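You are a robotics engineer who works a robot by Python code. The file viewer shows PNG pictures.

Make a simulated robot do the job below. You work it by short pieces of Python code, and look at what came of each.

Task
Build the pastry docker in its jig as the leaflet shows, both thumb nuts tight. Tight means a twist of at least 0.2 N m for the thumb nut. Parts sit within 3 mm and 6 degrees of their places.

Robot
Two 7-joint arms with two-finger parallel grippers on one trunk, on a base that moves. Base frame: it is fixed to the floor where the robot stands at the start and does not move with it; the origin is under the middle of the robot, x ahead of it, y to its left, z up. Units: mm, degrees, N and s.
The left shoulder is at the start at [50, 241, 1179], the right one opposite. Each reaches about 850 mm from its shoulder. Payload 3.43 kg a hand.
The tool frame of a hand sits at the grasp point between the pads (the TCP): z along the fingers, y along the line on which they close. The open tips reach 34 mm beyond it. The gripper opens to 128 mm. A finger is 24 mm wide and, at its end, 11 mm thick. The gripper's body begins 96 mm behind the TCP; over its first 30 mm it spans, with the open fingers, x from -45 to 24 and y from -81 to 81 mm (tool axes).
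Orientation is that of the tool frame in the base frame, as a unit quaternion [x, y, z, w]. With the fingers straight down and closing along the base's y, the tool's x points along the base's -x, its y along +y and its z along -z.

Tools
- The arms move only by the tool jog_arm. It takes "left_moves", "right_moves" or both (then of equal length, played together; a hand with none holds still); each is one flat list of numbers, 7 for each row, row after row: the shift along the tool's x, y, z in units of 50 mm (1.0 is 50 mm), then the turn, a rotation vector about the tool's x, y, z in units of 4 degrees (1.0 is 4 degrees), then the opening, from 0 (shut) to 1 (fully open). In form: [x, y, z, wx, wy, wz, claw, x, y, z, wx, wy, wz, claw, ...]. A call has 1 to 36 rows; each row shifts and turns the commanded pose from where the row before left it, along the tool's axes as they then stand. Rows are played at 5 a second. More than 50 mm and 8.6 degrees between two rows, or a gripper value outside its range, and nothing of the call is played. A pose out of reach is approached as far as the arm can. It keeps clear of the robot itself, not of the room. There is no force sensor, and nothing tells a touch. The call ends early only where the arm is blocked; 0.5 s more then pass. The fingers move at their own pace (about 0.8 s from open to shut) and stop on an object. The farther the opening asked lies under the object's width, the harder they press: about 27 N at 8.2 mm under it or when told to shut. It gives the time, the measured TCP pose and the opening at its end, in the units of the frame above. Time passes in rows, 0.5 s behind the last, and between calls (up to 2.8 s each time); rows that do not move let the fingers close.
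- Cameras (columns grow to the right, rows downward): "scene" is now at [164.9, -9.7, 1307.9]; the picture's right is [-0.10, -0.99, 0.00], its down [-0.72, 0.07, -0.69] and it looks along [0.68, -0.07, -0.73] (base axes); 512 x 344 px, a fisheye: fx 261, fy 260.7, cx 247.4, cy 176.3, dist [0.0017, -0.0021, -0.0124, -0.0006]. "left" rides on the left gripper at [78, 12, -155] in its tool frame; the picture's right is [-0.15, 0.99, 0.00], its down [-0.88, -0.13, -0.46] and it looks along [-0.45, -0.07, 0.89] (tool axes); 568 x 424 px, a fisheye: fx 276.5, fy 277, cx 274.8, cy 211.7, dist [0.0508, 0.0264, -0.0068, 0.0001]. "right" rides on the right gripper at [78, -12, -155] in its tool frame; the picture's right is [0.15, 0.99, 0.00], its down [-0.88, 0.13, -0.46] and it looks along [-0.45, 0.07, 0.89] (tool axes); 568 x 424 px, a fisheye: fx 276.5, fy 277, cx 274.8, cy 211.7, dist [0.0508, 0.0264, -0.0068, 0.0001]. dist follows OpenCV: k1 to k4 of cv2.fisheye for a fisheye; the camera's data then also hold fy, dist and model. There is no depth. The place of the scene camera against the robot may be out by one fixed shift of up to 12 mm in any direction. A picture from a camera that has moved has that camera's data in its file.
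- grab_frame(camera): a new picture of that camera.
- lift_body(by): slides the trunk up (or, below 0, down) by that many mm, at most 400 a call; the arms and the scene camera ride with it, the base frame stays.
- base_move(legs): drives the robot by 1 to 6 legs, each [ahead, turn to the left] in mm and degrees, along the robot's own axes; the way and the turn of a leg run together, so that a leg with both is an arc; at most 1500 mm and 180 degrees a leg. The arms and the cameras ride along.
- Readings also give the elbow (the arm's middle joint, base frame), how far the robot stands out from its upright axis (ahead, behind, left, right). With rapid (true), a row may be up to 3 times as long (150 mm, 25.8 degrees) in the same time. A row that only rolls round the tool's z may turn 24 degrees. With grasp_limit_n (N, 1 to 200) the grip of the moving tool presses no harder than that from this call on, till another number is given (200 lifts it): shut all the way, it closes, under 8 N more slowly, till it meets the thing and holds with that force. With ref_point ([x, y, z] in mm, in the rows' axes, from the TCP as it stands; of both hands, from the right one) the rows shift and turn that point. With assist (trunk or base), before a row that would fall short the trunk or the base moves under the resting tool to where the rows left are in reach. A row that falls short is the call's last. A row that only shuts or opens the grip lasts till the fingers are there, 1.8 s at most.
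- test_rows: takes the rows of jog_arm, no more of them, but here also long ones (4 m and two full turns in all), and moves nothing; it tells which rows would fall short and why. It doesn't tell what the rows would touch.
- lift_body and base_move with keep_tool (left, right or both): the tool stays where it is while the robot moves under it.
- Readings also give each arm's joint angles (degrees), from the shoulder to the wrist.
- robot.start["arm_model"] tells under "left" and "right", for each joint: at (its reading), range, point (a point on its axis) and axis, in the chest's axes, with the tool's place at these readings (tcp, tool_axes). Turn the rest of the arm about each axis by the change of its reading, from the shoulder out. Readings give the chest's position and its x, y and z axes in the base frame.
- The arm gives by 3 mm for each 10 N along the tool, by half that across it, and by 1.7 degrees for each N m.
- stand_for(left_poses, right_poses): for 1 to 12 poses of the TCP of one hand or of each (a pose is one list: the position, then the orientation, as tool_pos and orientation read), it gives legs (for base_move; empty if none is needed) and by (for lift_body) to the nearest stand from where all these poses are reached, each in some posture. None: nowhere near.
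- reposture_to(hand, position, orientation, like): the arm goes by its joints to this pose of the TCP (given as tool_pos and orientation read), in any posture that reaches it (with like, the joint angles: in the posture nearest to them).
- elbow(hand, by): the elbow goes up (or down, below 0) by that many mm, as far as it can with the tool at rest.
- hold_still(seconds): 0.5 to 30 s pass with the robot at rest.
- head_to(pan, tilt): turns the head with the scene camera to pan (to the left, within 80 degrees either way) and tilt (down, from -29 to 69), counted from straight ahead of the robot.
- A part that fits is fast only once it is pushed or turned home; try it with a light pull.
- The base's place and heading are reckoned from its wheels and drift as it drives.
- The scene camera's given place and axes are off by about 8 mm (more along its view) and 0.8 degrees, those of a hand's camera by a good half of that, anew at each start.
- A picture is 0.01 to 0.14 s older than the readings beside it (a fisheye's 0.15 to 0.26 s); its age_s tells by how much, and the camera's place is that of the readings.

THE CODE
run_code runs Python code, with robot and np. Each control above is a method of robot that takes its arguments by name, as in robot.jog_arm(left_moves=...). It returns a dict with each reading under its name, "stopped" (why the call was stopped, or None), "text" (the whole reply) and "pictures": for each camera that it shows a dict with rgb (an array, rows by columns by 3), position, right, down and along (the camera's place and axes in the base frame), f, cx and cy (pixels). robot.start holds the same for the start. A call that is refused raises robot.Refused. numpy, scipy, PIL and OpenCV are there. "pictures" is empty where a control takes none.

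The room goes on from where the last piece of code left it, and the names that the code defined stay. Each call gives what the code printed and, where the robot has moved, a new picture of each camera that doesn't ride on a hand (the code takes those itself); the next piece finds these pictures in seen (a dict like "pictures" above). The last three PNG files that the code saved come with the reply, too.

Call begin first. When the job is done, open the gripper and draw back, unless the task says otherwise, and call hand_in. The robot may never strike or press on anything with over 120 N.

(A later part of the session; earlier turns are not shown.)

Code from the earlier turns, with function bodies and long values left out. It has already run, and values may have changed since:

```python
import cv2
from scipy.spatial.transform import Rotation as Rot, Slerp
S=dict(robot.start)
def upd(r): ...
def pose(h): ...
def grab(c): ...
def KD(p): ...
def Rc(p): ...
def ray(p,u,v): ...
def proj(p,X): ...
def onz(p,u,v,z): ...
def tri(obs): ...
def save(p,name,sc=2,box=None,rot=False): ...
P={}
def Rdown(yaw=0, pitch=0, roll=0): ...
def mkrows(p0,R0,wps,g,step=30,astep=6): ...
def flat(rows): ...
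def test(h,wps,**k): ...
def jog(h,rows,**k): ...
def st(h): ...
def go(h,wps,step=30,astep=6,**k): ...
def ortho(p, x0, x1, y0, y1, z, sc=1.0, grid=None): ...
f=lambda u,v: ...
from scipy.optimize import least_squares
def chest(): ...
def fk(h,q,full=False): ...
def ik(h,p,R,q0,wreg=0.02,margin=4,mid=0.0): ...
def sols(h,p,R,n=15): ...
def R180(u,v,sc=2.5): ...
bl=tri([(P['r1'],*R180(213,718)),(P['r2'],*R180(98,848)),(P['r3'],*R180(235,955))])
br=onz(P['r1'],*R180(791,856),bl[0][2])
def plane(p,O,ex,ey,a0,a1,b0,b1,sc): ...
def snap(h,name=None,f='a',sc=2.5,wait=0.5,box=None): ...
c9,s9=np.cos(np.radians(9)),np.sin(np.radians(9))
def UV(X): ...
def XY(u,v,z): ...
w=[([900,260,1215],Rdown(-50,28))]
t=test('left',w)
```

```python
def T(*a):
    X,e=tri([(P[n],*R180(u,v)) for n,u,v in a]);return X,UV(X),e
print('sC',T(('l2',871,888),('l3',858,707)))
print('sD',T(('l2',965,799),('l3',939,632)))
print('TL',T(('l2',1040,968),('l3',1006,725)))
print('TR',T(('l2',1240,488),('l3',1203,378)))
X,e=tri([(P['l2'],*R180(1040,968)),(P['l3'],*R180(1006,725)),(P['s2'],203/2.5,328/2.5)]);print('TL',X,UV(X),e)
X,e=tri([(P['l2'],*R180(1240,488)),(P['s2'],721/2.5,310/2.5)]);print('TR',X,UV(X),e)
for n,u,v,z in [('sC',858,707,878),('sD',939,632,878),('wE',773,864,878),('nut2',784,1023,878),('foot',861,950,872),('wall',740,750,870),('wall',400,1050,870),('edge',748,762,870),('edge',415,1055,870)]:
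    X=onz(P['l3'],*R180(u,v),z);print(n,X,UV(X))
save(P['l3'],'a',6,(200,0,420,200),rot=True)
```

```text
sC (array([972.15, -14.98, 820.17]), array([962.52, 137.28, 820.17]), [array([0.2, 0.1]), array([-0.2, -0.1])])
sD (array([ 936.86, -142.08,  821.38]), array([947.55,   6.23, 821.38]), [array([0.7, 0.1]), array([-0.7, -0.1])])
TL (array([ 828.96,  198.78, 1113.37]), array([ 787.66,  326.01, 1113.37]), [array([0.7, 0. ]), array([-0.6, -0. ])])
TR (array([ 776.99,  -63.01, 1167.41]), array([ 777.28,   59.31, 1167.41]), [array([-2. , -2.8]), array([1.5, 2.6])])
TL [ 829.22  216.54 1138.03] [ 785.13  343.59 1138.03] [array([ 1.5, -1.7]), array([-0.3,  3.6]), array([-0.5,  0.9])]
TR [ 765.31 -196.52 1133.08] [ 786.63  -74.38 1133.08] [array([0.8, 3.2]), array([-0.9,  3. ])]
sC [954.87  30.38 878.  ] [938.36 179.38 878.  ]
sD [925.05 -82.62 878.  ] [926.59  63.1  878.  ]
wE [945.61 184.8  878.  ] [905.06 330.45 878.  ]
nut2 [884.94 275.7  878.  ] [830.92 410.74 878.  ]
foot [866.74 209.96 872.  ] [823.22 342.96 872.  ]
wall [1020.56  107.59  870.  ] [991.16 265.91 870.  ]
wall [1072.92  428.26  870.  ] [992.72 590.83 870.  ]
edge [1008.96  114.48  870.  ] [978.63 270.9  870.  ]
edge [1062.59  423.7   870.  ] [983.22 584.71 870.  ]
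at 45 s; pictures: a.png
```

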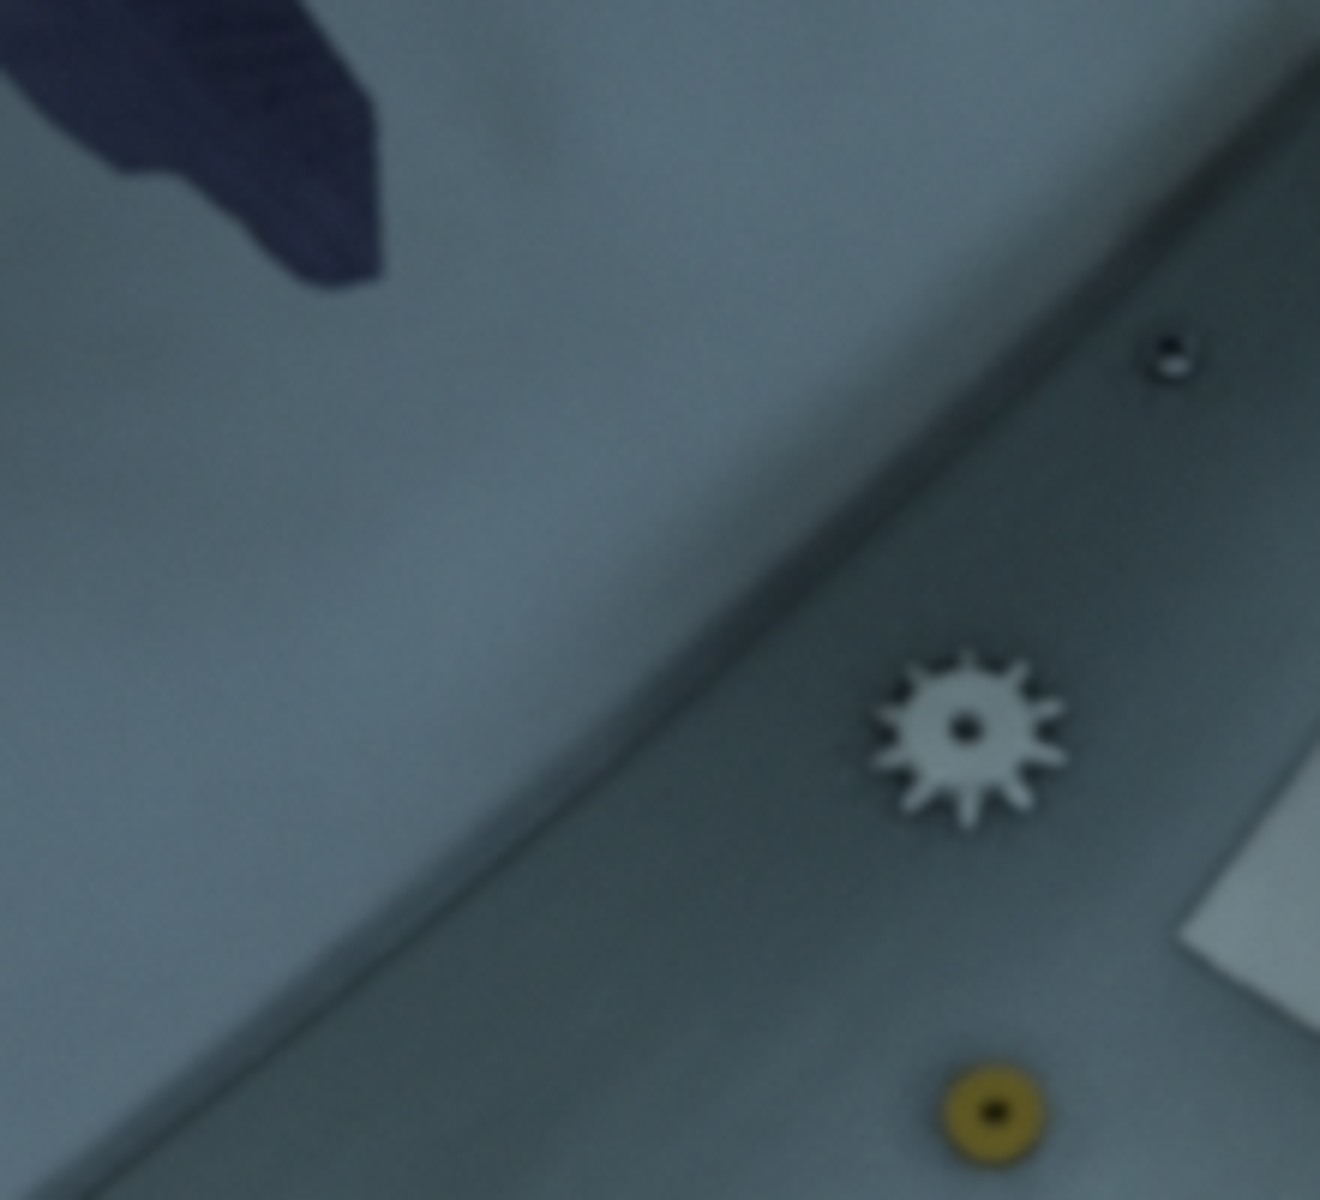

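```python
w=[([850,330,1250],Rdown(-30,35)),([700,330,1200],Rdown(-9,30))]
t=test('left',w);print(t)
if 'every row' in t: go('left',w)
for yaw in [-99,-54,-9,36,81]:
    print('yaw',yaw)
    for z in [1030,925]:
        q,e=ik('left',np.array([587,204,z]),Rdown(yaw),np.array(S['left_joint angles']),wreg=0.001,mid=1.0);print(z,q.round(0),round(e,1),fk('left',q,True)[2][3].round(0))
```

```text
every row is in reach
left pos [ 699.7  329.9 1198.7] x [-0.855, 0.134, -0.502] z [0.495, -0.079, -0.865] w 127.9 q [118.7, 85.9, -85.1, 111.5, 91.2, -93.1, 25.9] elb [371.8, 497.0, 1248.6] t 48.0
yaw -99
1030 [101.  73. -93. 128.  97. -93. -34.] 0.0 [ 442.  467. 1246.]
925 [ 75.  72. -87. 127.  79. -84. -34.] 0.0 [ 443.  465. 1198.]
yaw -54
1030 [101.  73. -93. 128.  97. -93.  11.] 0.0 [ 442.  467. 1247.]
925 [ 75.  72. -87. 127.  79. -84.  11.] 0.0 [ 443.  465. 1198.]
yaw -9
1030 [101.  73. -93. 128.  97. -93.  56.] 0.0 [ 442.  467. 1247.]
925 [ 75.  72. -87. 127.  79. -84.  56.] 0.0 [ 443.  465. 1197.]
yaw 36
1030 [101.  73. -94. 128.  97. -93. 101.] 0.0 [ 442.  467. 1247.]
925 [ 74.  72. -86. 127.  79. -84. 101.] 0.0 [ 443.  466. 1197.]
yaw 81
1030 [102.  73. -95. 128.  97. -93. 146.] 0.0 [ 442.  467. 1249.]
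925 [ 71.  72. -83. 127.  79. -85. 146.] 0.0 [ 442.  466. 1192.]
at 48 s; pictures: scene
```

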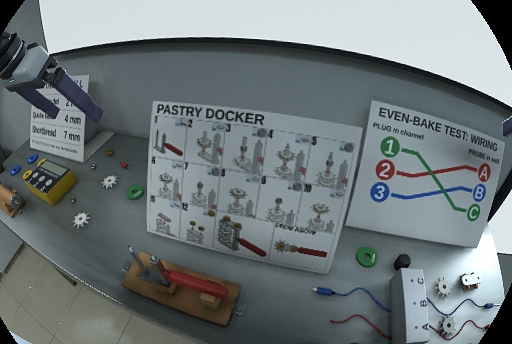

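```python
def tgo(h,w,**k):
    t=test(h,w)
    if 'every row' in t: return go(h,w,**k)
    print('NOT MOVED',t);raise RuntimeError('reach')
CL=[]
tgo('left',[([620,200,1090],Rdown(-9,10))]);CL.append(snap('left',f=None))
tgo('left',[([600,200,1025],Rdown(-9,0))]);CL.append(snap('left',f='a'))
tgo('left',[([590,200,1025],Rdown(-54,0))]);CL.append(snap('left',f=None))
tgo('left',[([587,200,1025],Rdown(-99,0))]);CL.append(snap('left',f='b'))
```

```text
left pos [ 619.5  201.3 1091.1] x [-0.974, 0.155, -0.167] z [0.166, -0.019, -0.986] w 127.9 q [115.3, 71.5, -97.2, 126.6, 98.4, -93.6, 55.2] elb [439.7, 465.7, 1271.8] t 49.8
left pos [ 601.   200.2 1023.4] x [-0.988, 0.156, 0.002] z [-0.002, 0.0, -1.0] w 127.9 q [106.6, 69.9, -101.3, 125.1, 97.1, -90.4, 54.8] elb [450.8, 459.0, 1256.3] t 51.4
left pos [ 588.   198.2 1025.8] x [-0.584, 0.812, -0.003] z [0.001, -0.003, -1.0] w 127.9 q [107.9, 71.2, -101.5, 127.9, 97.8, -90.7, 11.1] elb [444.8, 461.4, 1253.5] t 53.8
left pos [ 587.4  202.1 1026.1] x [0.155, 0.988, 0.003] z [0.006, 0.002, -1.0] w 127.9 q [106.9, 71.7, -100.5, 128.3, 97.3, -91.1, -33.6] elb [442.6, 466.8, 1253.5] t 56.2
at 57 s; pictures: scene, a.png, b.png
```

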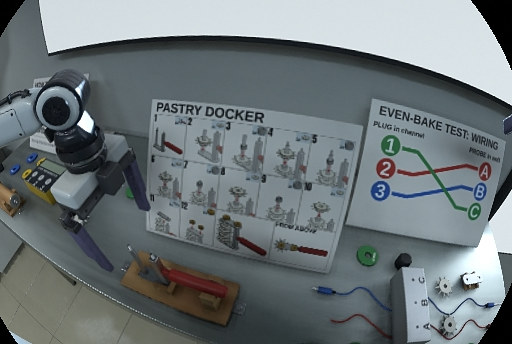

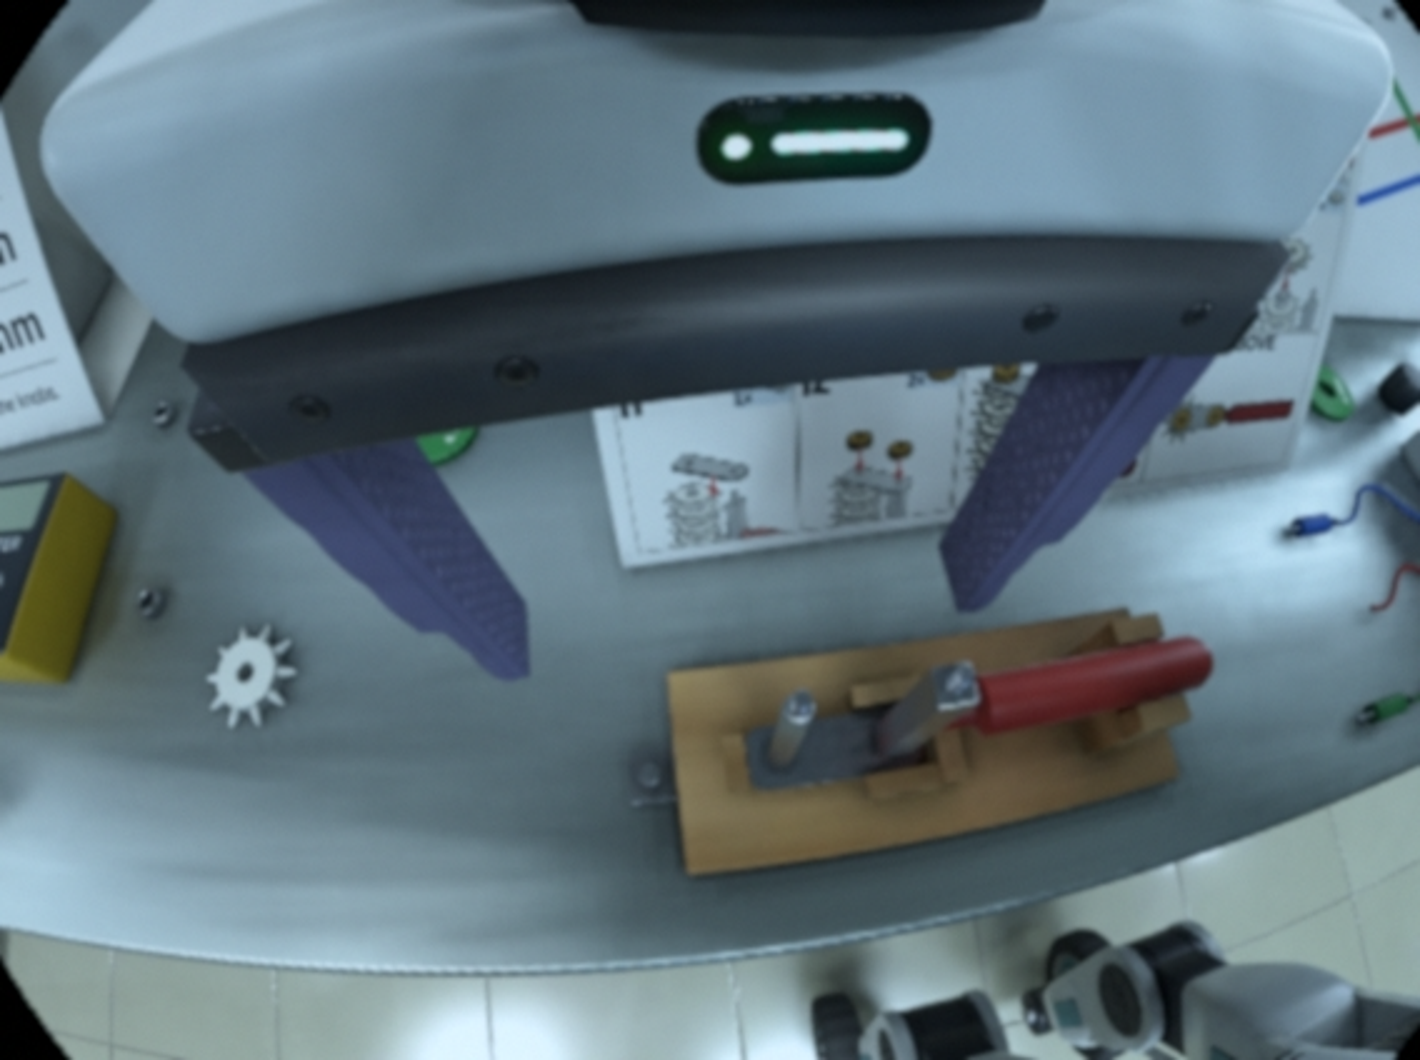

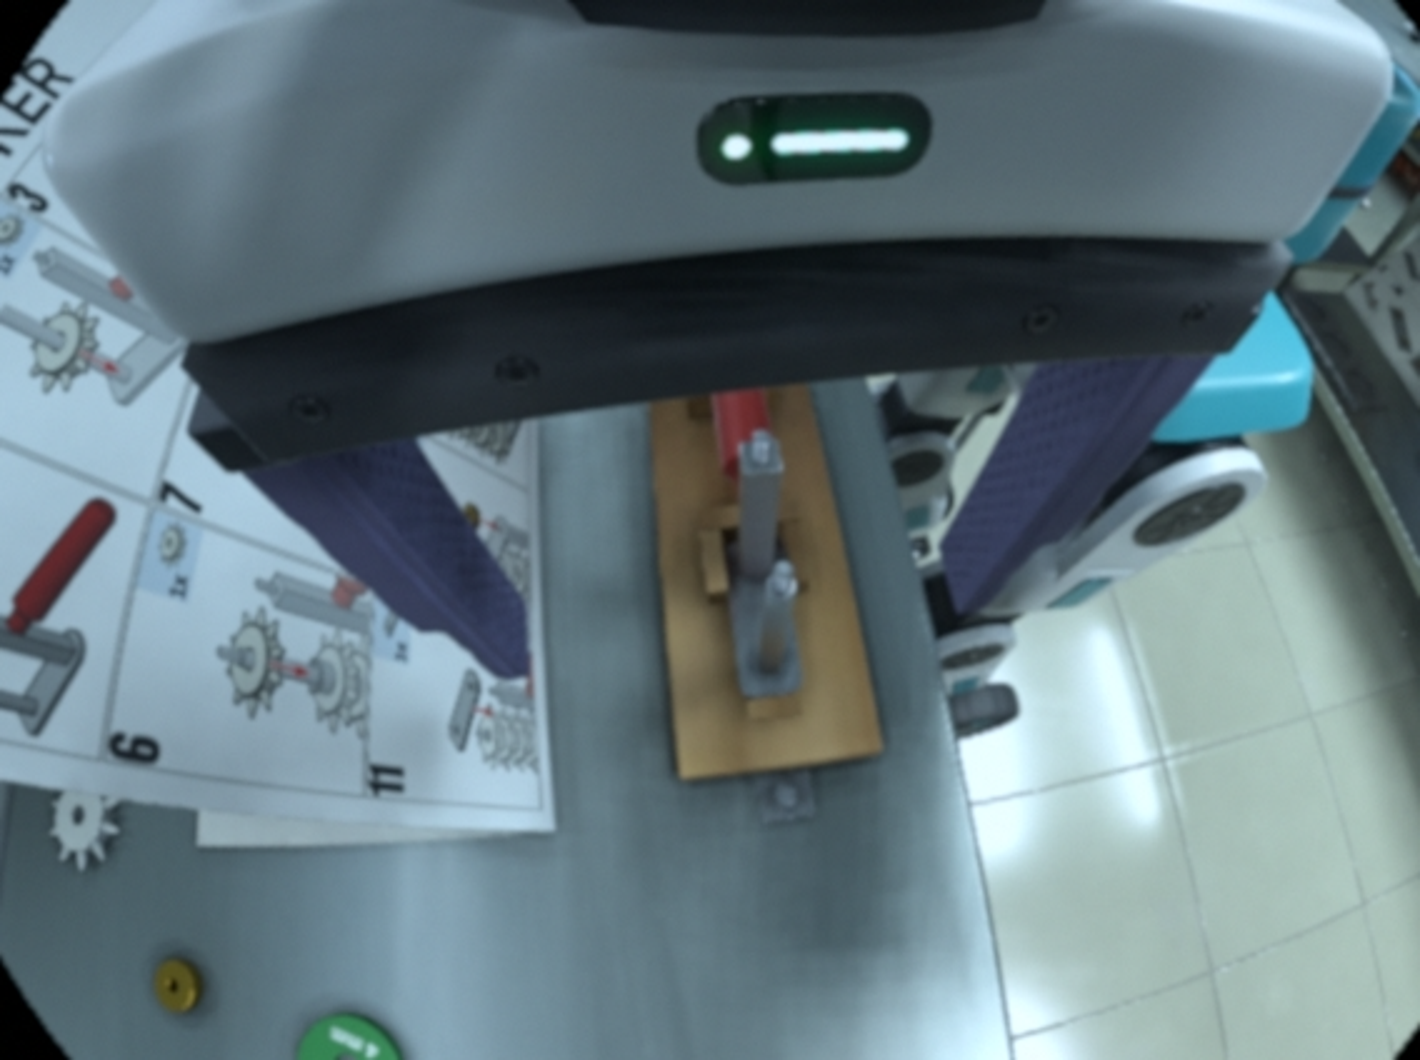

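```python
seq=[([590,130,1030],Rdown(-99,0)),([600,170,1040],Rdown(-125,10)),([610,190,1040],Rdown(-99,25)),([630,200,1045],Rdown(-60,35)),
     ([650,170,1050],Rdown(-30,40)),([650,130,1060],Rdown(-9,42)),([640,120,1050],Rdown(15,30)),([620,160,1035],Rdown(45,15)),([600,200,1025],Rdown(75,0)),
     ([610,170,1045],Rdown(30,20,15)),([630,160,1050],Rdown(-20,25,-15)),([587,204,1018],Rdown(-9,0))]
for w in seq:
    tgo('left',[w]);CL.append(snap('left',f=None))
def sheet(ps,name,cols=4,sc=0.65):
    ims=[cv2.resize(p['rgb'][::-1,::-1],None,fx=sc,fy=sc,interpolation=cv2.INTER_AREA) for p in ps]
    while len(ims)%cols: ims.append(ims[0]*0)
    save(np.vstack([np.hstack(ims[i:i+cols]) for i in range(0,len(ims),cols)]),name,1)
sheet(CL[4:],'a')
```

```text
left pos [ 589.4  126.8 1030.9] x [0.159, 0.987, -0.005] z [0.002, -0.006, -1.0] w 127.9 q [108.0, 56.9, -100.6, 125.8, 100.4, -87.8, -22.4] elb [500.9, 417.5, 1271.5] t 57.7
left pos [ 600.5  171.8 1038.3] x [0.563, 0.809, -0.172] z [-0.104, -0.137, -0.985] w 127.9 q [104.0, 68.3, -97.2, 119.5, 106.6, -88.6, -64.6] elb [461.2, 454.4, 1251.4] t 59.7
left pos [ 608.8  190.9 1039.5] x [0.144, 0.895, -0.423] z [-0.068, -0.417, -0.906] w 127.9 q [100.1, 81.1, -95.6, 117.3, 113.7, -78.5, -55.3] elb [402.0, 485.6, 1234.7] t 61.7
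left pos [ 631.3  198.  1044.4] x [-0.41, 0.708, -0.575] z [0.287, -0.498, -0.818] w 127.9 q [96.8, 94.6, -94.0, 128.6, 102.6, -59.0, -19.6] elb [330.4, 505.6, 1225.1] t 64.1
left pos [ 651.   170.5 1050.9] x [-0.662, 0.38, -0.646] z [0.558, -0.326, -0.763] w 127.9 q [94.0, 89.8, -92.7, 141.9, 67.9, -57.0, 37.9] elb [355.1, 499.8, 1228.0] t 66.4
NOT MOVED left hand would fall short: row 1, 2, 3 (row 1: joint 4 at its end (1 is at the shoulder); short by 4.0 mm and 2.0 degrees; the last pose is in reach with the trunk moved by -100.0 mm; with assist the robot looks for a place from which the rows are in reach)
Traceback (most recent call last):
  File "code26", line 6, in <module>
    tgo('left',[w]);CL.append(snap('left',f=None))
    ~~~^^^^^^^^^^^^
  File "code25", line 5, in tgo
    print('NOT MOVED',t);raise RuntimeError('reach')
                         ^^^^^^^^^^^^^^^^^^^^^^^^^^^
RuntimeError: reach
at 67 s; pictures: scene
```

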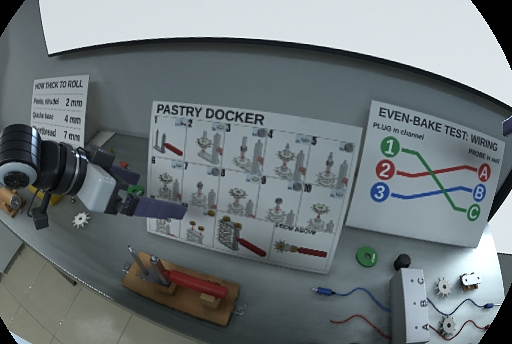

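```python
seq=[([660,80,1060],Rdown(-15,30)),([650,100,1050],Rdown(15,22)),([630,150,1035],Rdown(45,12)),([600,200,1025],Rdown(75,0)),
     ([630,170,1045],Rdown(30,12,12)),([640,160,1050],Rdown(-20,20,-12)),([587,204,1018],Rdown(-9,0))]
for w in seq:
    try: tgo('left',[w]);CL.append(snap('left',f=None))
    except RuntimeError: pass
def sheet(ps,name,cols=4,sc=0.65):
    ims=[cv2.resize(p['rgb'][::-1,::-1],None,fx=sc,fy=sc,interpolation=cv2.INTER_AREA) for p in ps]
    while len(ims)%cols: ims.append(ims[0]*0)
    save(np.vstack([np.hstack(ims[i:i+cols]) for i in range(0,len(ims),cols)]),name,1)
sheet(CL[4:],'a')
for p in CL[:5]:
    print(p['tR'].inv().apply(p['position']-p['tp']),(p['tR'].inv()*Rot.from_matrix(Rc(p))).as_rotvec(degrees=True))
```

```text
left pos [ 657.5   81.5 1059.5] x [-0.838, 0.225, -0.498] z [0.483, -0.12, -0.867] w 127.9 q [98.2, 55.2, -90.2, 134.2, 68.9, -83.3, 74.7] elb [512.1, 408.9, 1253.9] t 69.0
left pos [ 650.3  100.5 1050.2] x [-0.898, -0.237, -0.372] z [0.36, 0.092, -0.928] w 127.9 q [97.5, 47.9, -89.0, 127.3, 76.6, -96.9, 101.9] elb [538.3, 380.7, 1254.1] t 71.1
left pos [ 631.6  149.3 1034.7] x [-0.689, -0.695, -0.205] z [0.14, 0.149, -0.979] w 127.9 q [96.2, 54.2, -88.7, 123.3, 86.7, -100.0, 122.5] elb [518.0, 404.0, 1245.5] t 73.4
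left pos [ 599.1  200.2 1024.1] x [-0.258, -0.966, 0.006] z [-0.001, -0.006, -1.0] w 127.9 q [92.6, 70.7, -85.4, 125.8, 94.9, -94.9, 139.5] elb [451.6, 463.2, 1229.6] t 75.6
left pos [ 630.7  168.7 1047.4] x [-0.843, -0.495, -0.212] z [0.282, -0.072, -0.957] w 127.9 q [92.6, 71.0, -83.1, 133.0, 82.9, -87.0, 100.3] elb [452.1, 462.5, 1236.8] t 78.3
left pos [ 638.7  159.6 1048.4] x [-0.881, 0.327, -0.341] z [0.383, 0.071, -0.921] w 127.9 q [95.7, 62.8, -87.6, 134.9, 74.2, -94.1, 61.7] elb [486.2, 434.8, 1244.7] t 81.0
left pos [ 586.6  206.2 1018.1] x [-0.988, 0.157, -0.002] z [0.002, -0.004, -1.0] w 127.9 q [91.5, 73.1, -86.1, 128.6, 93.6, -93.6, 55.7] elb [440.5, 467.2, 1234.0] t 82.9
[  77.67   10.16 -155.6 ] [-20.18 -23.13  96.48]
[  78.22   11.3  -156.75] [-20.19 -23.28  96.53]
[  78.4    11.86 -156.3 ] [-20.08 -23.34  96.35]
[  77.95   12.95 -154.41] [-20.   -23.16  96.42]
[  78.21   12.06 -155.37] [-20.02 -23.17  96.42]
at 83 s; pictures: scene, a.png
```

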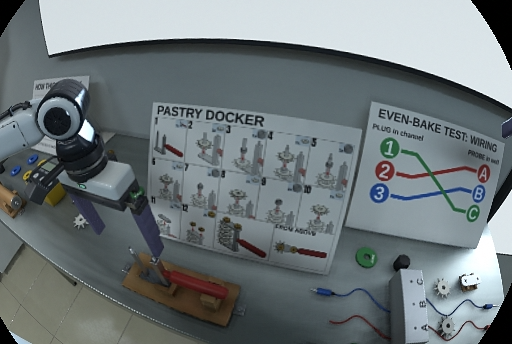

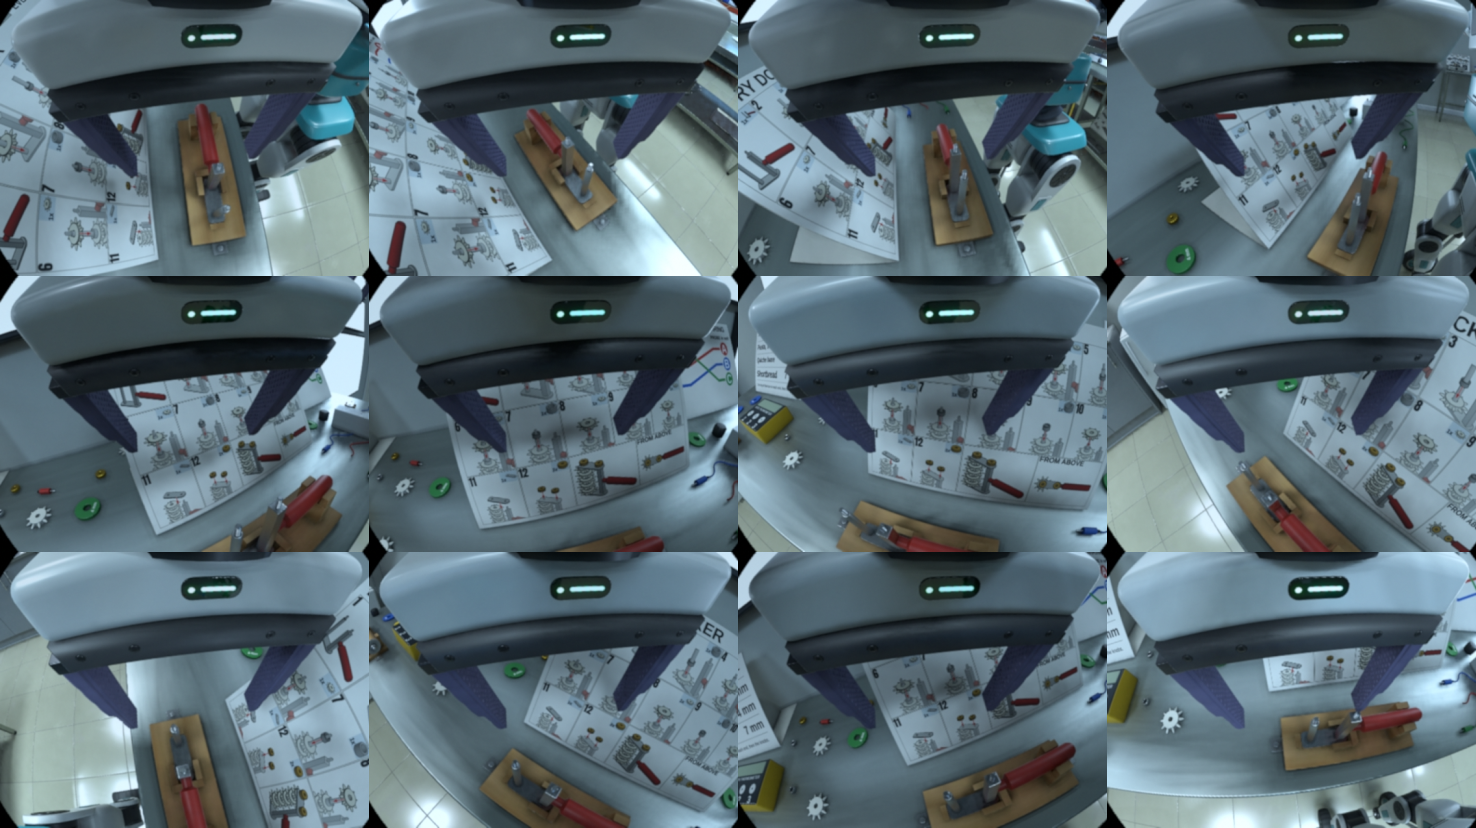

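```python
from scipy.ndimage import gaussian_filter, map_coordinates
def mkmask(poly):
    m=np.zeros((424,568),np.uint8);pts=np.array([R180(u,v) for u,v in poly]).round().astype(np.int32);cv2.fillPoly(m,[pts],255)
    m=cv2.dilate(m,np.ones((9,9),np.uint8))
    yy,xx=np.mgrid[:424,:568];m[np.hypot(xx-274.8,yy-211.7)>305]=255;m[:3]=255;m[-3:]=255;m[:,:3]=255;m[:,-3:]=255
    return m==0
MASK={'left':mkmask([(120,0),(40,150),(185,350),(190,440),(420,635),(510,685),(535,680),(530,600),(420,440),(1030,365),(940,545),(960,615),(985,610),(1060,540),(1220,355),(1295,260),(1395,80),(1340,0)]),
      'right':mkmask([(210,0),(165,60),(255,230),(265,300),(440,525),(520,595),(540,595),(555,535),(470,340),(1070,415),(953,585),(955,655),(980,655),(1060,605),(1230,450),(1315,365),(1300,310),(1410,160),(1330,0)])}
def setpose(p,pos,Rm):
    q=dict(p);q['position']=np.array(pos);q['right'],q['down'],q['along']=Rm.T;return q
def gray(p):
    if 'g' not in p:
        g=np.log(p['rgb'].astype(np.float32).mean(2)+8);p['g']=g
    return p['g']
def rectify(p,O,e1,e2,W,H,sc,mask=None):
    A,B=np.meshgrid(np.arange(0,W,1/sc),np.arange(0,H,1/sc));X=O+A[...,None]*e1+B[...,None]*e2
    uv=proj(p,X).astype(np.float32);im=cv2.remap(gray(p),uv[...,0],uv[...,1],cv2.INTER_CUBIC)
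    mk=MASK[p['h']] if mask is None else mask
    m=cv2.remap(mk.astype(np.uint8),uv[...,0],uv[...,1],cv2.INTER_NEAREST)>0
    du=np.linalg.norm(np.gradient(uv,axis=0),axis=-1)*sc;dv=np.linalg.norm(np.gradient(uv,axis=1),axis=-1)*sc
    res=np.minimum(du,dv)
    mf=m.astype(np.float32);lo=gaussian_filter(im*mf,6*sc)/np.maximum(gaussian_filter(mf,6*sc),1e-3)
    return (im-lo)*mf,m,res
LO=XY(646,338,871);Le1=XY(0,-1,0);Le2=XY(140,0,264);Le2/=np.linalg.norm(Le2)
print(UV(bl[0]),UV(br))
ims=[rectify(p,LO,Le1,Le2,425,300,1.0) for p in CL]
v=[np.clip(128+300*a[::-1],0,255).astype(np.uint8) for a,m,r in ims]
save(np.vstack([np.hstack(v[i:i+4]) for i in range(0,16,4)]),'a',0.85)
```

```text
[645.86 339.32 868.61] [647.51 -85.86 868.61]
at 83 s; pictures: a.png
```

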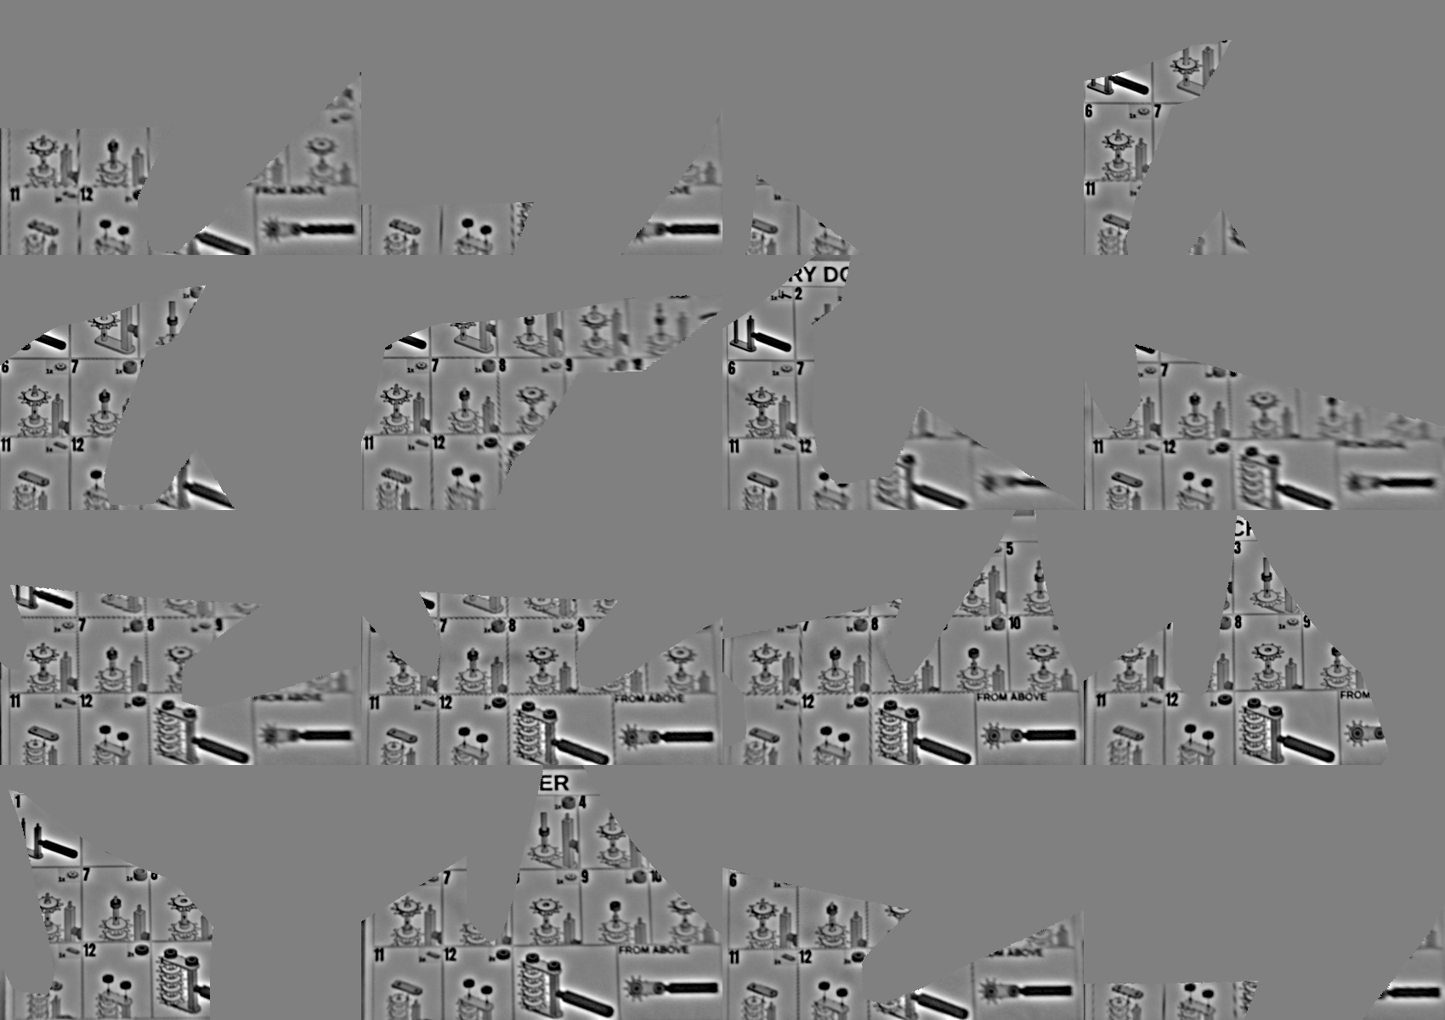

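```python
from scipy.sparse import lil_matrix
def ncc_track(ref,im,m,res,pts,hw,sr,minres=0.45,thr=0.8):
    out={}
    for k,(a,b) in enumerate(pts):
        a=int(a);b=int(b)
        if min(a,b)-hw<0 or b+hw>=ref.shape[0] or a+hw>=ref.shape[1]: continue
        t=ref[b-hw:b+hw+1,a-hw:a+hw+1]
        y0=max(0,b-hw-sr);x0=max(0,a-hw-sr);w=im[y0:b+hw+sr+1,x0:a+hw+sr+1]
        c=cv2.matchTemplate(w.astype(np.float32),t.astype(np.float32),cv2.TM_CCOEFF_NORMED)
        j,i=np.unravel_index(np.argmax(c),c.shape)
        if c[j,i]<thr or j==0 or i==0 or j==c.shape[0]-1 or i==c.shape[1]-1: continue
        if not m[y0+j:y0+j+2*hw+1,x0+i:x0+i+2*hw+1].all() or res[y0+j+hw,x0+i+hw]<minres: continue
        n=c[j-1:j+2,i-1:i+2];g=np.array([(n[1,2]-n[1,0])/2,(n[2,1]-n[0,1])/2]);hxy=(n[2,2]-n[2,0]-n[0,2]+n[0,0])/4
        Hm=np.array([[n[1,2]+n[1,0]-2*n[1,1],hxy],[hxy,n[2,1]+n[0,1]-2*n[1,1]]])
        if np.linalg.eigvalsh(Hm).max()>-1e-3: continue
        d=-np.linalg.solve(Hm,g)
        if np.abs(d).max()>1: continue
        out[k]=(x0+i+hw+d[0],y0+j+hw+d[1],c[j,i])
    return out
ref,_,_=rectify(P['s1'],LO,Le1,Le2,425,300,1.0,mask=np.ones((344,512),bool))
ref=ref.astype(np.float32)
def feats(ref,valid=None):
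    mk=np.zeros(ref.shape,np.uint8);mk[16:-16,16:-16]=255
    if valid is not None: mk[~valid]=0
    return cv2.goodFeaturesToTrack(gaussian_filter(ref,1.0).astype(np.float32),160,0.01,14,mask=mk,blockSize=15)[:,0].astype(int)
def getobs(views,ref,pts,Lp,sr,thr,hw=12):
    O,e1,e2=Lp;obs=[]
    for i,p in enumerate(views):
        im,m,res=rectify(p,O,e1,e2,425,300,1.0)
        for k,(a,b,c) in ncc_track(ref,im,m,res,pts,hw,sr,thr=thr).items():
            obs.append((i,k,*proj(p,O+a*e1+b*e2)))
    return np.array(obs)
def applyd(p,d):
    Rm=Rc(p);return setpose(p,p['position']+Rm@d[:3],Rm@cv2.Rodrigues(np.radians(d[3:]))[0])
def BA(views,obs,pts,Lp,sp=0.8,sr=0.12,sf=1.0):
    n=len(views);m=len(pts);I=obs[:,0].astype(int);K=obs[:,1].astype(int);O,e1,e2=Lp
    def unpack(x):
        he=x[:6];lp=x[6:12];dv=x[12:12+6*n].reshape(n,6);df=x[12+6*n:].reshape(m,2)
        Rl=cv2.Rodrigues(np.radians(lp[3:]))[0];L=(O+lp[:3],Rl@e1,Rl@e2)
        V=[applyd(applyd(p,he),d) for p,d in zip(views,dv)]
        return he,L,dv,df,V
    def f(x):
        he,L,dv,df,V=unpack(x);ab=pts+df;X=L[0]+ab[:,:1]*L[1]+ab[:,1:]*L[2];r=np.zeros((len(obs),2))
        for i in range(n):
            s=I==i;r[s]=proj(V[i],X[K[s]])-obs[s,2:]
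        r=r/0.25; a=np.linalg.norm(r,axis=1,keepdims=True)+1e-9; r=r*np.sqrt(np.log1p((a/2)**2))*2/a
        return np.r_[r.ravel(),(dv/np.array([sp]*3+[sr]*3)).ravel(),df.ravel()/sf,he/np.array([5]*3+[1]*3)]
    x=np.zeros(12+6*n+2*m);N=len(f(x));Sp=lil_matrix((N,len(x)),dtype=int)
    for j,(i,k) in enumerate(zip(I,K)):
        Sp[2*j:2*j+2,:12]=1;Sp[2*j:2*j+2,12+6*i:18+6*i]=1;Sp[2*j:2*j+2,12+6*n+2*k:14+6*n+2*k]=1
    o=2*len(obs)
    for j in range(6*n+2*m): Sp[o+j,12+j]=1
    for j in range(6): Sp[o+6*n+2*m+j,j]=1
    from scipy.optimize._numdiff import approx_derivative,group_columns
    Sp=Sp.tocsr();gr=group_columns(Sp);lam=1e-3;c=(f(x)**2).sum()
    for it in range(60):
        J=approx_derivative(f,x,method='2-point',abs_step=1e-4,sparsity=(Sp,gr));A=(J.T@J).toarray();g=J.T@f(x)
        for _ in range(8):
            dx=-np.linalg.solve(A+lam*np.eye(len(x)),g);c2=(f(x+dx)**2).sum()
            if c2<c: break
            lam*=10
        else: break
        x=x+dx;lam=max(lam/10,1e-6);dc=c-c2;c=c2
        if dc<1e-3: break
    he,L,dv,df,V=unpack(x);ab=pts+df;X=L[0]+ab[:,:1]*L[1]+ab[:,1:]*L[2]
    e=np.array([np.linalg.norm(proj(V[i],X[k])-o[2:]) for i,k,o in zip(I,K,obs)])
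    cov=np.linalg.inv(A+1e-9*np.eye(len(x)))
    print('obs',len(obs),np.bincount(I,minlength=n),'median err',np.median(e).round(3),'he',he,'+-',np.sqrt(np.diag(cov))[:6])
    return he,L,dv,V
def mosaic(V,Lp):
    num=0;den=0
    for p in V:
        im,m,res=rectify(p,*Lp,425,300,1.0);w=cv2.erode(m.astype(np.uint8),np.ones((7,7)))*np.clip(res,0,1.2)**4;num=num+im*w;den=den+w
    return (num/np.maximum(den,1e-6)).astype(np.float32),den>0.05
Lp=(LO,Le1,Le2);pts=feats(ref)
obs=getobs(CL,ref,pts,Lp,20,0.75,hw=15)
he,Lp,dv,V=BA(CL,obs,pts,Lp,sf=3)
for it in range(2):
    ref,val=mosaic(V,Lp);pts=feats(ref,cv2.erode(val.astype(np.uint8),np.ones((25,25)))>0)
    obs=getobs(V,ref,pts,Lp,5,0.85)
    he,Lp,dv,V=BA(CL,obs,pts,Lp,sf=3)
print(dv)
save(np.clip(128+300*ref[::-1],0,255).astype(np.uint8),'a',2)
```

```text
obs 375 [23  5  0 10 20 41 18 25 36 42 48 30 12 36 26  3] median err 0.065 he [ 4.12  6.8  -3.3  -0.61 -0.18  0.31] +- [0.47 0.75 0.92 0.06 0.13 0.14]
obs 569 [34 13  5 13 29 47 25 35 47 58 67 44 37 70 35 10] median err 0.044 he [ 3.99  6.82 -2.97 -0.6  -0.14  0.29] +- [0.4  0.67 0.86 0.05 0.1  0.12]
obs 582 [34 13  5 14 30 49 25 35 47 60 68 46 37 73 36 10] median err 0.043 he [ 4.    6.84 -2.76 -0.6  -0.13  0.29] +- [0.4  0.67 0.85 0.05 0.1  0.12]
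[[ 0.46  0.38 -0.25 -0.03 -0.06 -0.05]
 [ 0.18  0.28  0.55 -0.03  0.05 -0.08]
 [ 0.24 -0.51  0.19  0.07  0.04 -0.02]
 [-0.48  0.23  0.73 -0.03 -0.07  0.02]
 [ 0.11 -0.61  0.67  0.01  0.    0.  ]
 [-0.14  0.2  -0.63  0.02 -0.08  0.04]
 [-0.09 -0.98  0.21  0.01  0.09 -0.04]
 [ 0.22 -0.25  0.38  0.02  0.08 -0.03]
 [ 0.34  0.21  0.15  0.03  0.02 -0.  ]
 [-0.3   0.82 -0.4  -0.01  0.01  0.01]
 [-0.62 -0.02 -0.38 -0.06 -0.03  0.05]
 [ 0.1   0.28 -0.1  -0.03 -0.02 -0.01]
 [ 0.57  0.11 -0.85 -0.01  0.    0.02]
 [-0.16 -0.05  0.03  0.02 -0.05  0.05]
 [-0.68  0.12 -0.52  0.01 -0.04  0.03]
 [ 0.34 -0.03  0.14  0.    0.05  0.  ]]
at 83 s; pictures: a.png
```

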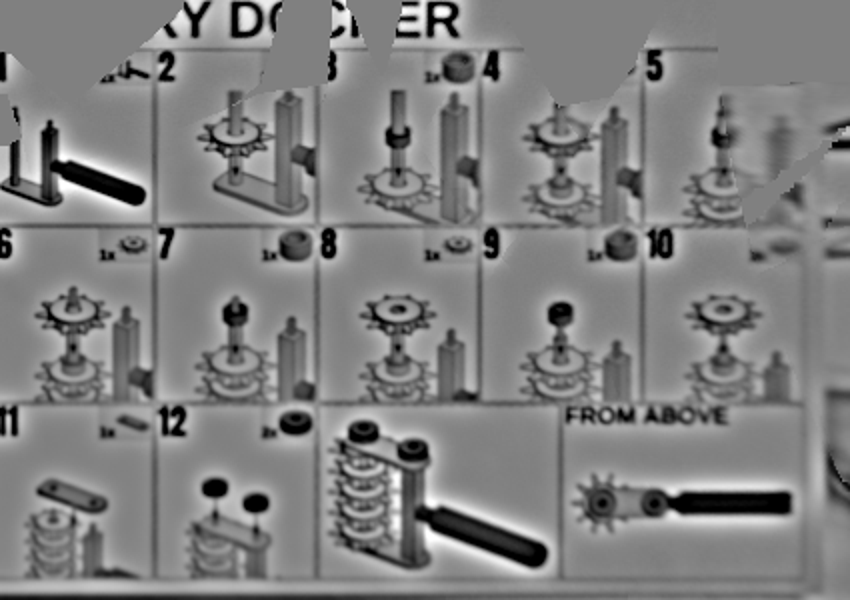

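```python
HE={'left':he.copy()};VL=V
ct=np.array([p['tR'].inv().apply(v['position']-p['tp']) for p,v in zip(CL,V)]);print(ct.mean(0),ct.std(0))
cr=Rot.concatenate([p['tR'].inv()*Rot.from_matrix(Rc(v)) for p,v in zip(CL,V)]);print((cr.mean().inv()*cr).as_rotvec(degrees=True).std(0))
CT={'left':(ct.mean(0),cr.mean())}
def vcam(p,C,half=(20,20),sc=8,up=(0,0,1)):
    # picture on a plane through C, square to the line of sight; returns image, and pixel->3D function
    C=np.array(C,float);d=C-p['position'];d/=np.linalg.norm(d);r=np.cross(d,up);r/=np.linalg.norm(r);u=np.cross(r,d)
    A,B=np.meshgrid(np.arange(-half[0],half[0],1/sc),np.arange(half[1],-half[1],-1/sc))
    uv=proj(p,C+A[...,None]*r+B[...,None]*u).astype(np.float32)
    im=cv2.remap(p['rgb'],uv[...,0],uv[...,1],cv2.INTER_CUBIC)
    def to(X):
        X=np.asarray(X,float)-p['position'];Y=X*(((C-p['position'])@d)/(X@d))[...,None]+p['position']-C
        return np.stack([(Y@r+half[0])*sc,(half[1]-Y@u)*sc],-1)
    def back(a,b): return proj(p,C+(a/sc-half[0])*r+(half[1]-b/sc)*u)
    return im,to,back
def tile(ims,cols,name):
    ims=list(ims)
    while len(ims)%cols: ims.append(ims[0]*0)
    save(np.vstack([np.hstack(ims[i:i+cols]) for i in range(0,len(ims),cols)]),name,1)
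def dots(im,to,X,col=(255,0,0),r=0):
    for a,b in np.atleast_2d(to(X)):
        if r: cv2.circle(im,(int(round(a)),int(round(b))),r,col,1)
        elif 0<=round(b)<im.shape[0] and 0<=round(a)<im.shape[1]: im[int(round(b)),int(round(a))]=col
def circ(C,r,n=60,Rm=np.eye(3)):
    t=np.linspace(0,2*np.pi,n,endpoint=False);return np.array(C)+r*(np.cos(t)[:,None]*Rm[:,0]+np.sin(t)[:,None]*Rm[:,1])
X,e=tri([(V[1],*R180(803,700)),(V[3],*R180(783,570))]);print(X,e)
X2,e=tri([(V[1],*R180(961,676)),(V[3],*R180(762,440))]);print(X2,e)
idx=[1,2,3,5,6,7,11,12,13,15]
ims=[]
for i in idx:
    im,to,_=vcam(V[i],X-[0,0,10],(18,25),8);dots(im,to,X,r=3);cv2.putText(im,str(i),(5,20),0,.6,(255,255,0),1);ims.append(im)
tile(ims,5,'a')
```

```text
[  72.21   14.77 -160.94] [0.96 1.04 0.72]
[0.07 0.08 0.09]
[571.5  191.46 988.24] [array([-0.2,  0.2]), array([-0.2, -0.2])]
[562.23 143.79 989.5 ] [array([-0.2,  0.3]), array([-0.2, -0.3])]
at 83 s; pictures: a.png
```

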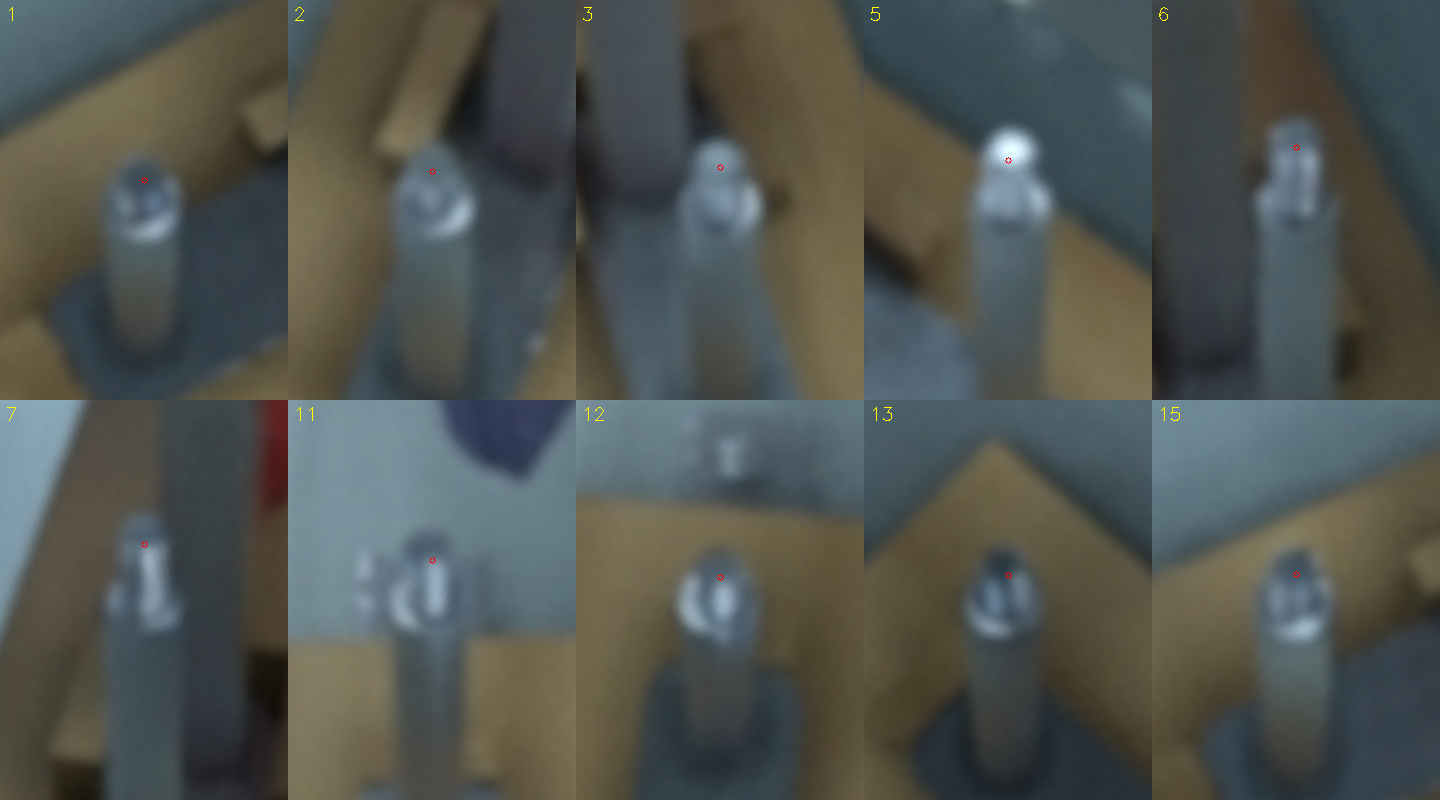

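```python
def lin(p):
    if 'lin' not in p: p['lin']=p['rgb'].astype(np.float32)
    return p['lin']
def samp(p,uv):
    a=lin(p);return np.stack([map_coordinates(a[...,c],[uv[...,1],uv[...,0]],order=3,mode='nearest') for c in range(3)],-1)
def edge1d(prof,s,rng):
    g=np.linalg.norm(np.gradient(prof,s,axis=0),axis=-1);ok=(s>=rng[0])&(s<=rng[1]);ii=np.where(ok)[0];i=ii[np.argmax(g[ii])]
    if i==ii[0] or i==ii[-1]: return None,0
    d=(g[i-1]-g[i+1])/(2*(g[i-1]-2*g[i]+g[i+1]));return s[i]+d*(s[1]-s[0]),g[i]
def cylobs(p,C,r,z0,z1,tol=1.6):
    out=[]
    for z in np.arange(z0,z1,6.):
        c=np.array([C[0],C[1],z]);d=c-p['position'];n=np.array([-d[1],d[0],0]);n/=np.linalg.norm(n)
        s=np.arange(-r-4,r+4.01,0.2);X=c+s[:,None,None]*n+np.linspace(-3,3,5)[None,:,None]*np.array([0,0,1.])
        uv=proj(p,X)
        if uv.min()<3 or uv[...,0].max()>564 or uv[...,1].max()>420 or not MASK[p['h']][uv[...,1].astype(int),uv[...,0].astype(int)].all(): continue
        pr=samp(p,uv).mean(1)
        a,ga=edge1d(pr,s,(-r-tol,-r+tol));b,gb=edge1d(pr,s,(r-tol,r+tol))
        if a is not None and b is not None: out.append((z,*n[:2],(a+b)/2,(b-a)/2,min(ga,gb)))
    return out
C=X.copy()
o=[];
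for i,v in enumerate(VL):
    oo=cylobs(v,C,5,905,975)
    if oo: a=np.array(oo);print(i,len(oo),a[:,3].round(1),np.median(a[:,4]).round(2));o+=oo
o=np.array(o);o=o[o[:,5]>4]
s=least_squares(lambda x:(o[:,1]*(x[0]+x[2]*(o[:,0]-980)/100)+o[:,2]*(x[1]+x[3]*(o[:,0]-980)/100)-o[:,3]),np.zeros(4),loss='soft_l1',f_scale=.15);print(C[:2]+s.x[:2],s.x[2:],np.median(np.abs(s.fun)),np.median(o[:,4]))
def TV(*a):
    X,e=tri([(VL[n],*R180(u,v)) for n,u,v in a]);return X,UV(X),e
print(TV((1,668,672),(3,679,778)));print(TV((1,687,874),(3,881,749)));print(TV((1,622,567),(3,554,829)))
```

```text
0 11 [ 0.2 -0.1  0.3  0.1  0.   0.3  0.4  0.4  0.3  0.3 -0.2] 5.13
1 10 [0.1 0.2 0.4 0.3 0.1 0.4 0.4 0.3 0.3 0.5] 5.15
2 10 [-0.4 -0.4 -0.5 -0.3 -0.2  0.1 -0.2 -0.3  0.3 -0. ] 5.17
3 10 [-0.5  0.1  0.1  0.   0.7  0.4 -0.  -0.1 -0.2  0.1] 4.92
4 10 [ 0.3 -0.3 -0.8 -0.3  0.2 -0.4 -0.4 -0.4 -0.2 -0.4] 4.96
5 8 [-0.5 -0.2 -0.2 -0.4  0.1 -0.1 -0.3 -0.2] 5.17
6 10 [ 0.4 -0.3 -0.2 -0.1 -0.1 -0.1 -0.1 -0.1 -0.3 -0.3] 5.26
7 11 [ 0.3 -0.2  0.2  0.3  0.3  0.1 -0.   0.1  0.1  0.1  0.4] 5.05
8 3 [0.2 0.2 0.7] 5.02
10 11 [ 0.5  0.5 -0.6  0.3  0.4  0.2  0.2  0.1  0.1  0.3 -0.4] 4.75
11 11 [ 0.4  0.2 -0.2  0.4  0.4  0.3  0.3  0.4  0.3  0.4  0.3] 4.74
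12 12 [ 0.4  0.1  0.   0.1  0.   0.1  0.3  0.4  0.2  0.4 -0.2 -0. ] 5.01
13 12 [0.4 0.8 0.8 0.3 0.5 0.6 0.5 0.7 1.  0.8 0.1 0.6] 5.11
14 12 [ 0.5  0.4  0.4  0.4  0.6  0.6  0.5  0.7  0.9  0.6 -0.1  0.2] 5.19
15 10 [0.3 0.2 0.2 0.2 0.1 0.1 0.5 0.2 0.4 0.3] 5.02
[571.61 191.83] [ 0.45 -0.04] 0.1526333063237451 5.081185413524491
(array([624.41, 227.42, 878.77]), array([581.15, 322.3 , 878.77]), [array([ 0.1, -0.1]), array([0.1, 0.1])])
(array([535.9 , 244.11, 881.32]), array([491.12, 324.94, 881.32]), [array([-0.4,  0.4]), array([-0.4, -0.4])])
(array([683.46, 234.47, 877.12]), array([638.37, 338.5 , 877.12]), [array([-0.2,  0.2]), array([-0.2, -0.2])])
at 83 s; pictures: none, as the robot has not moved
```

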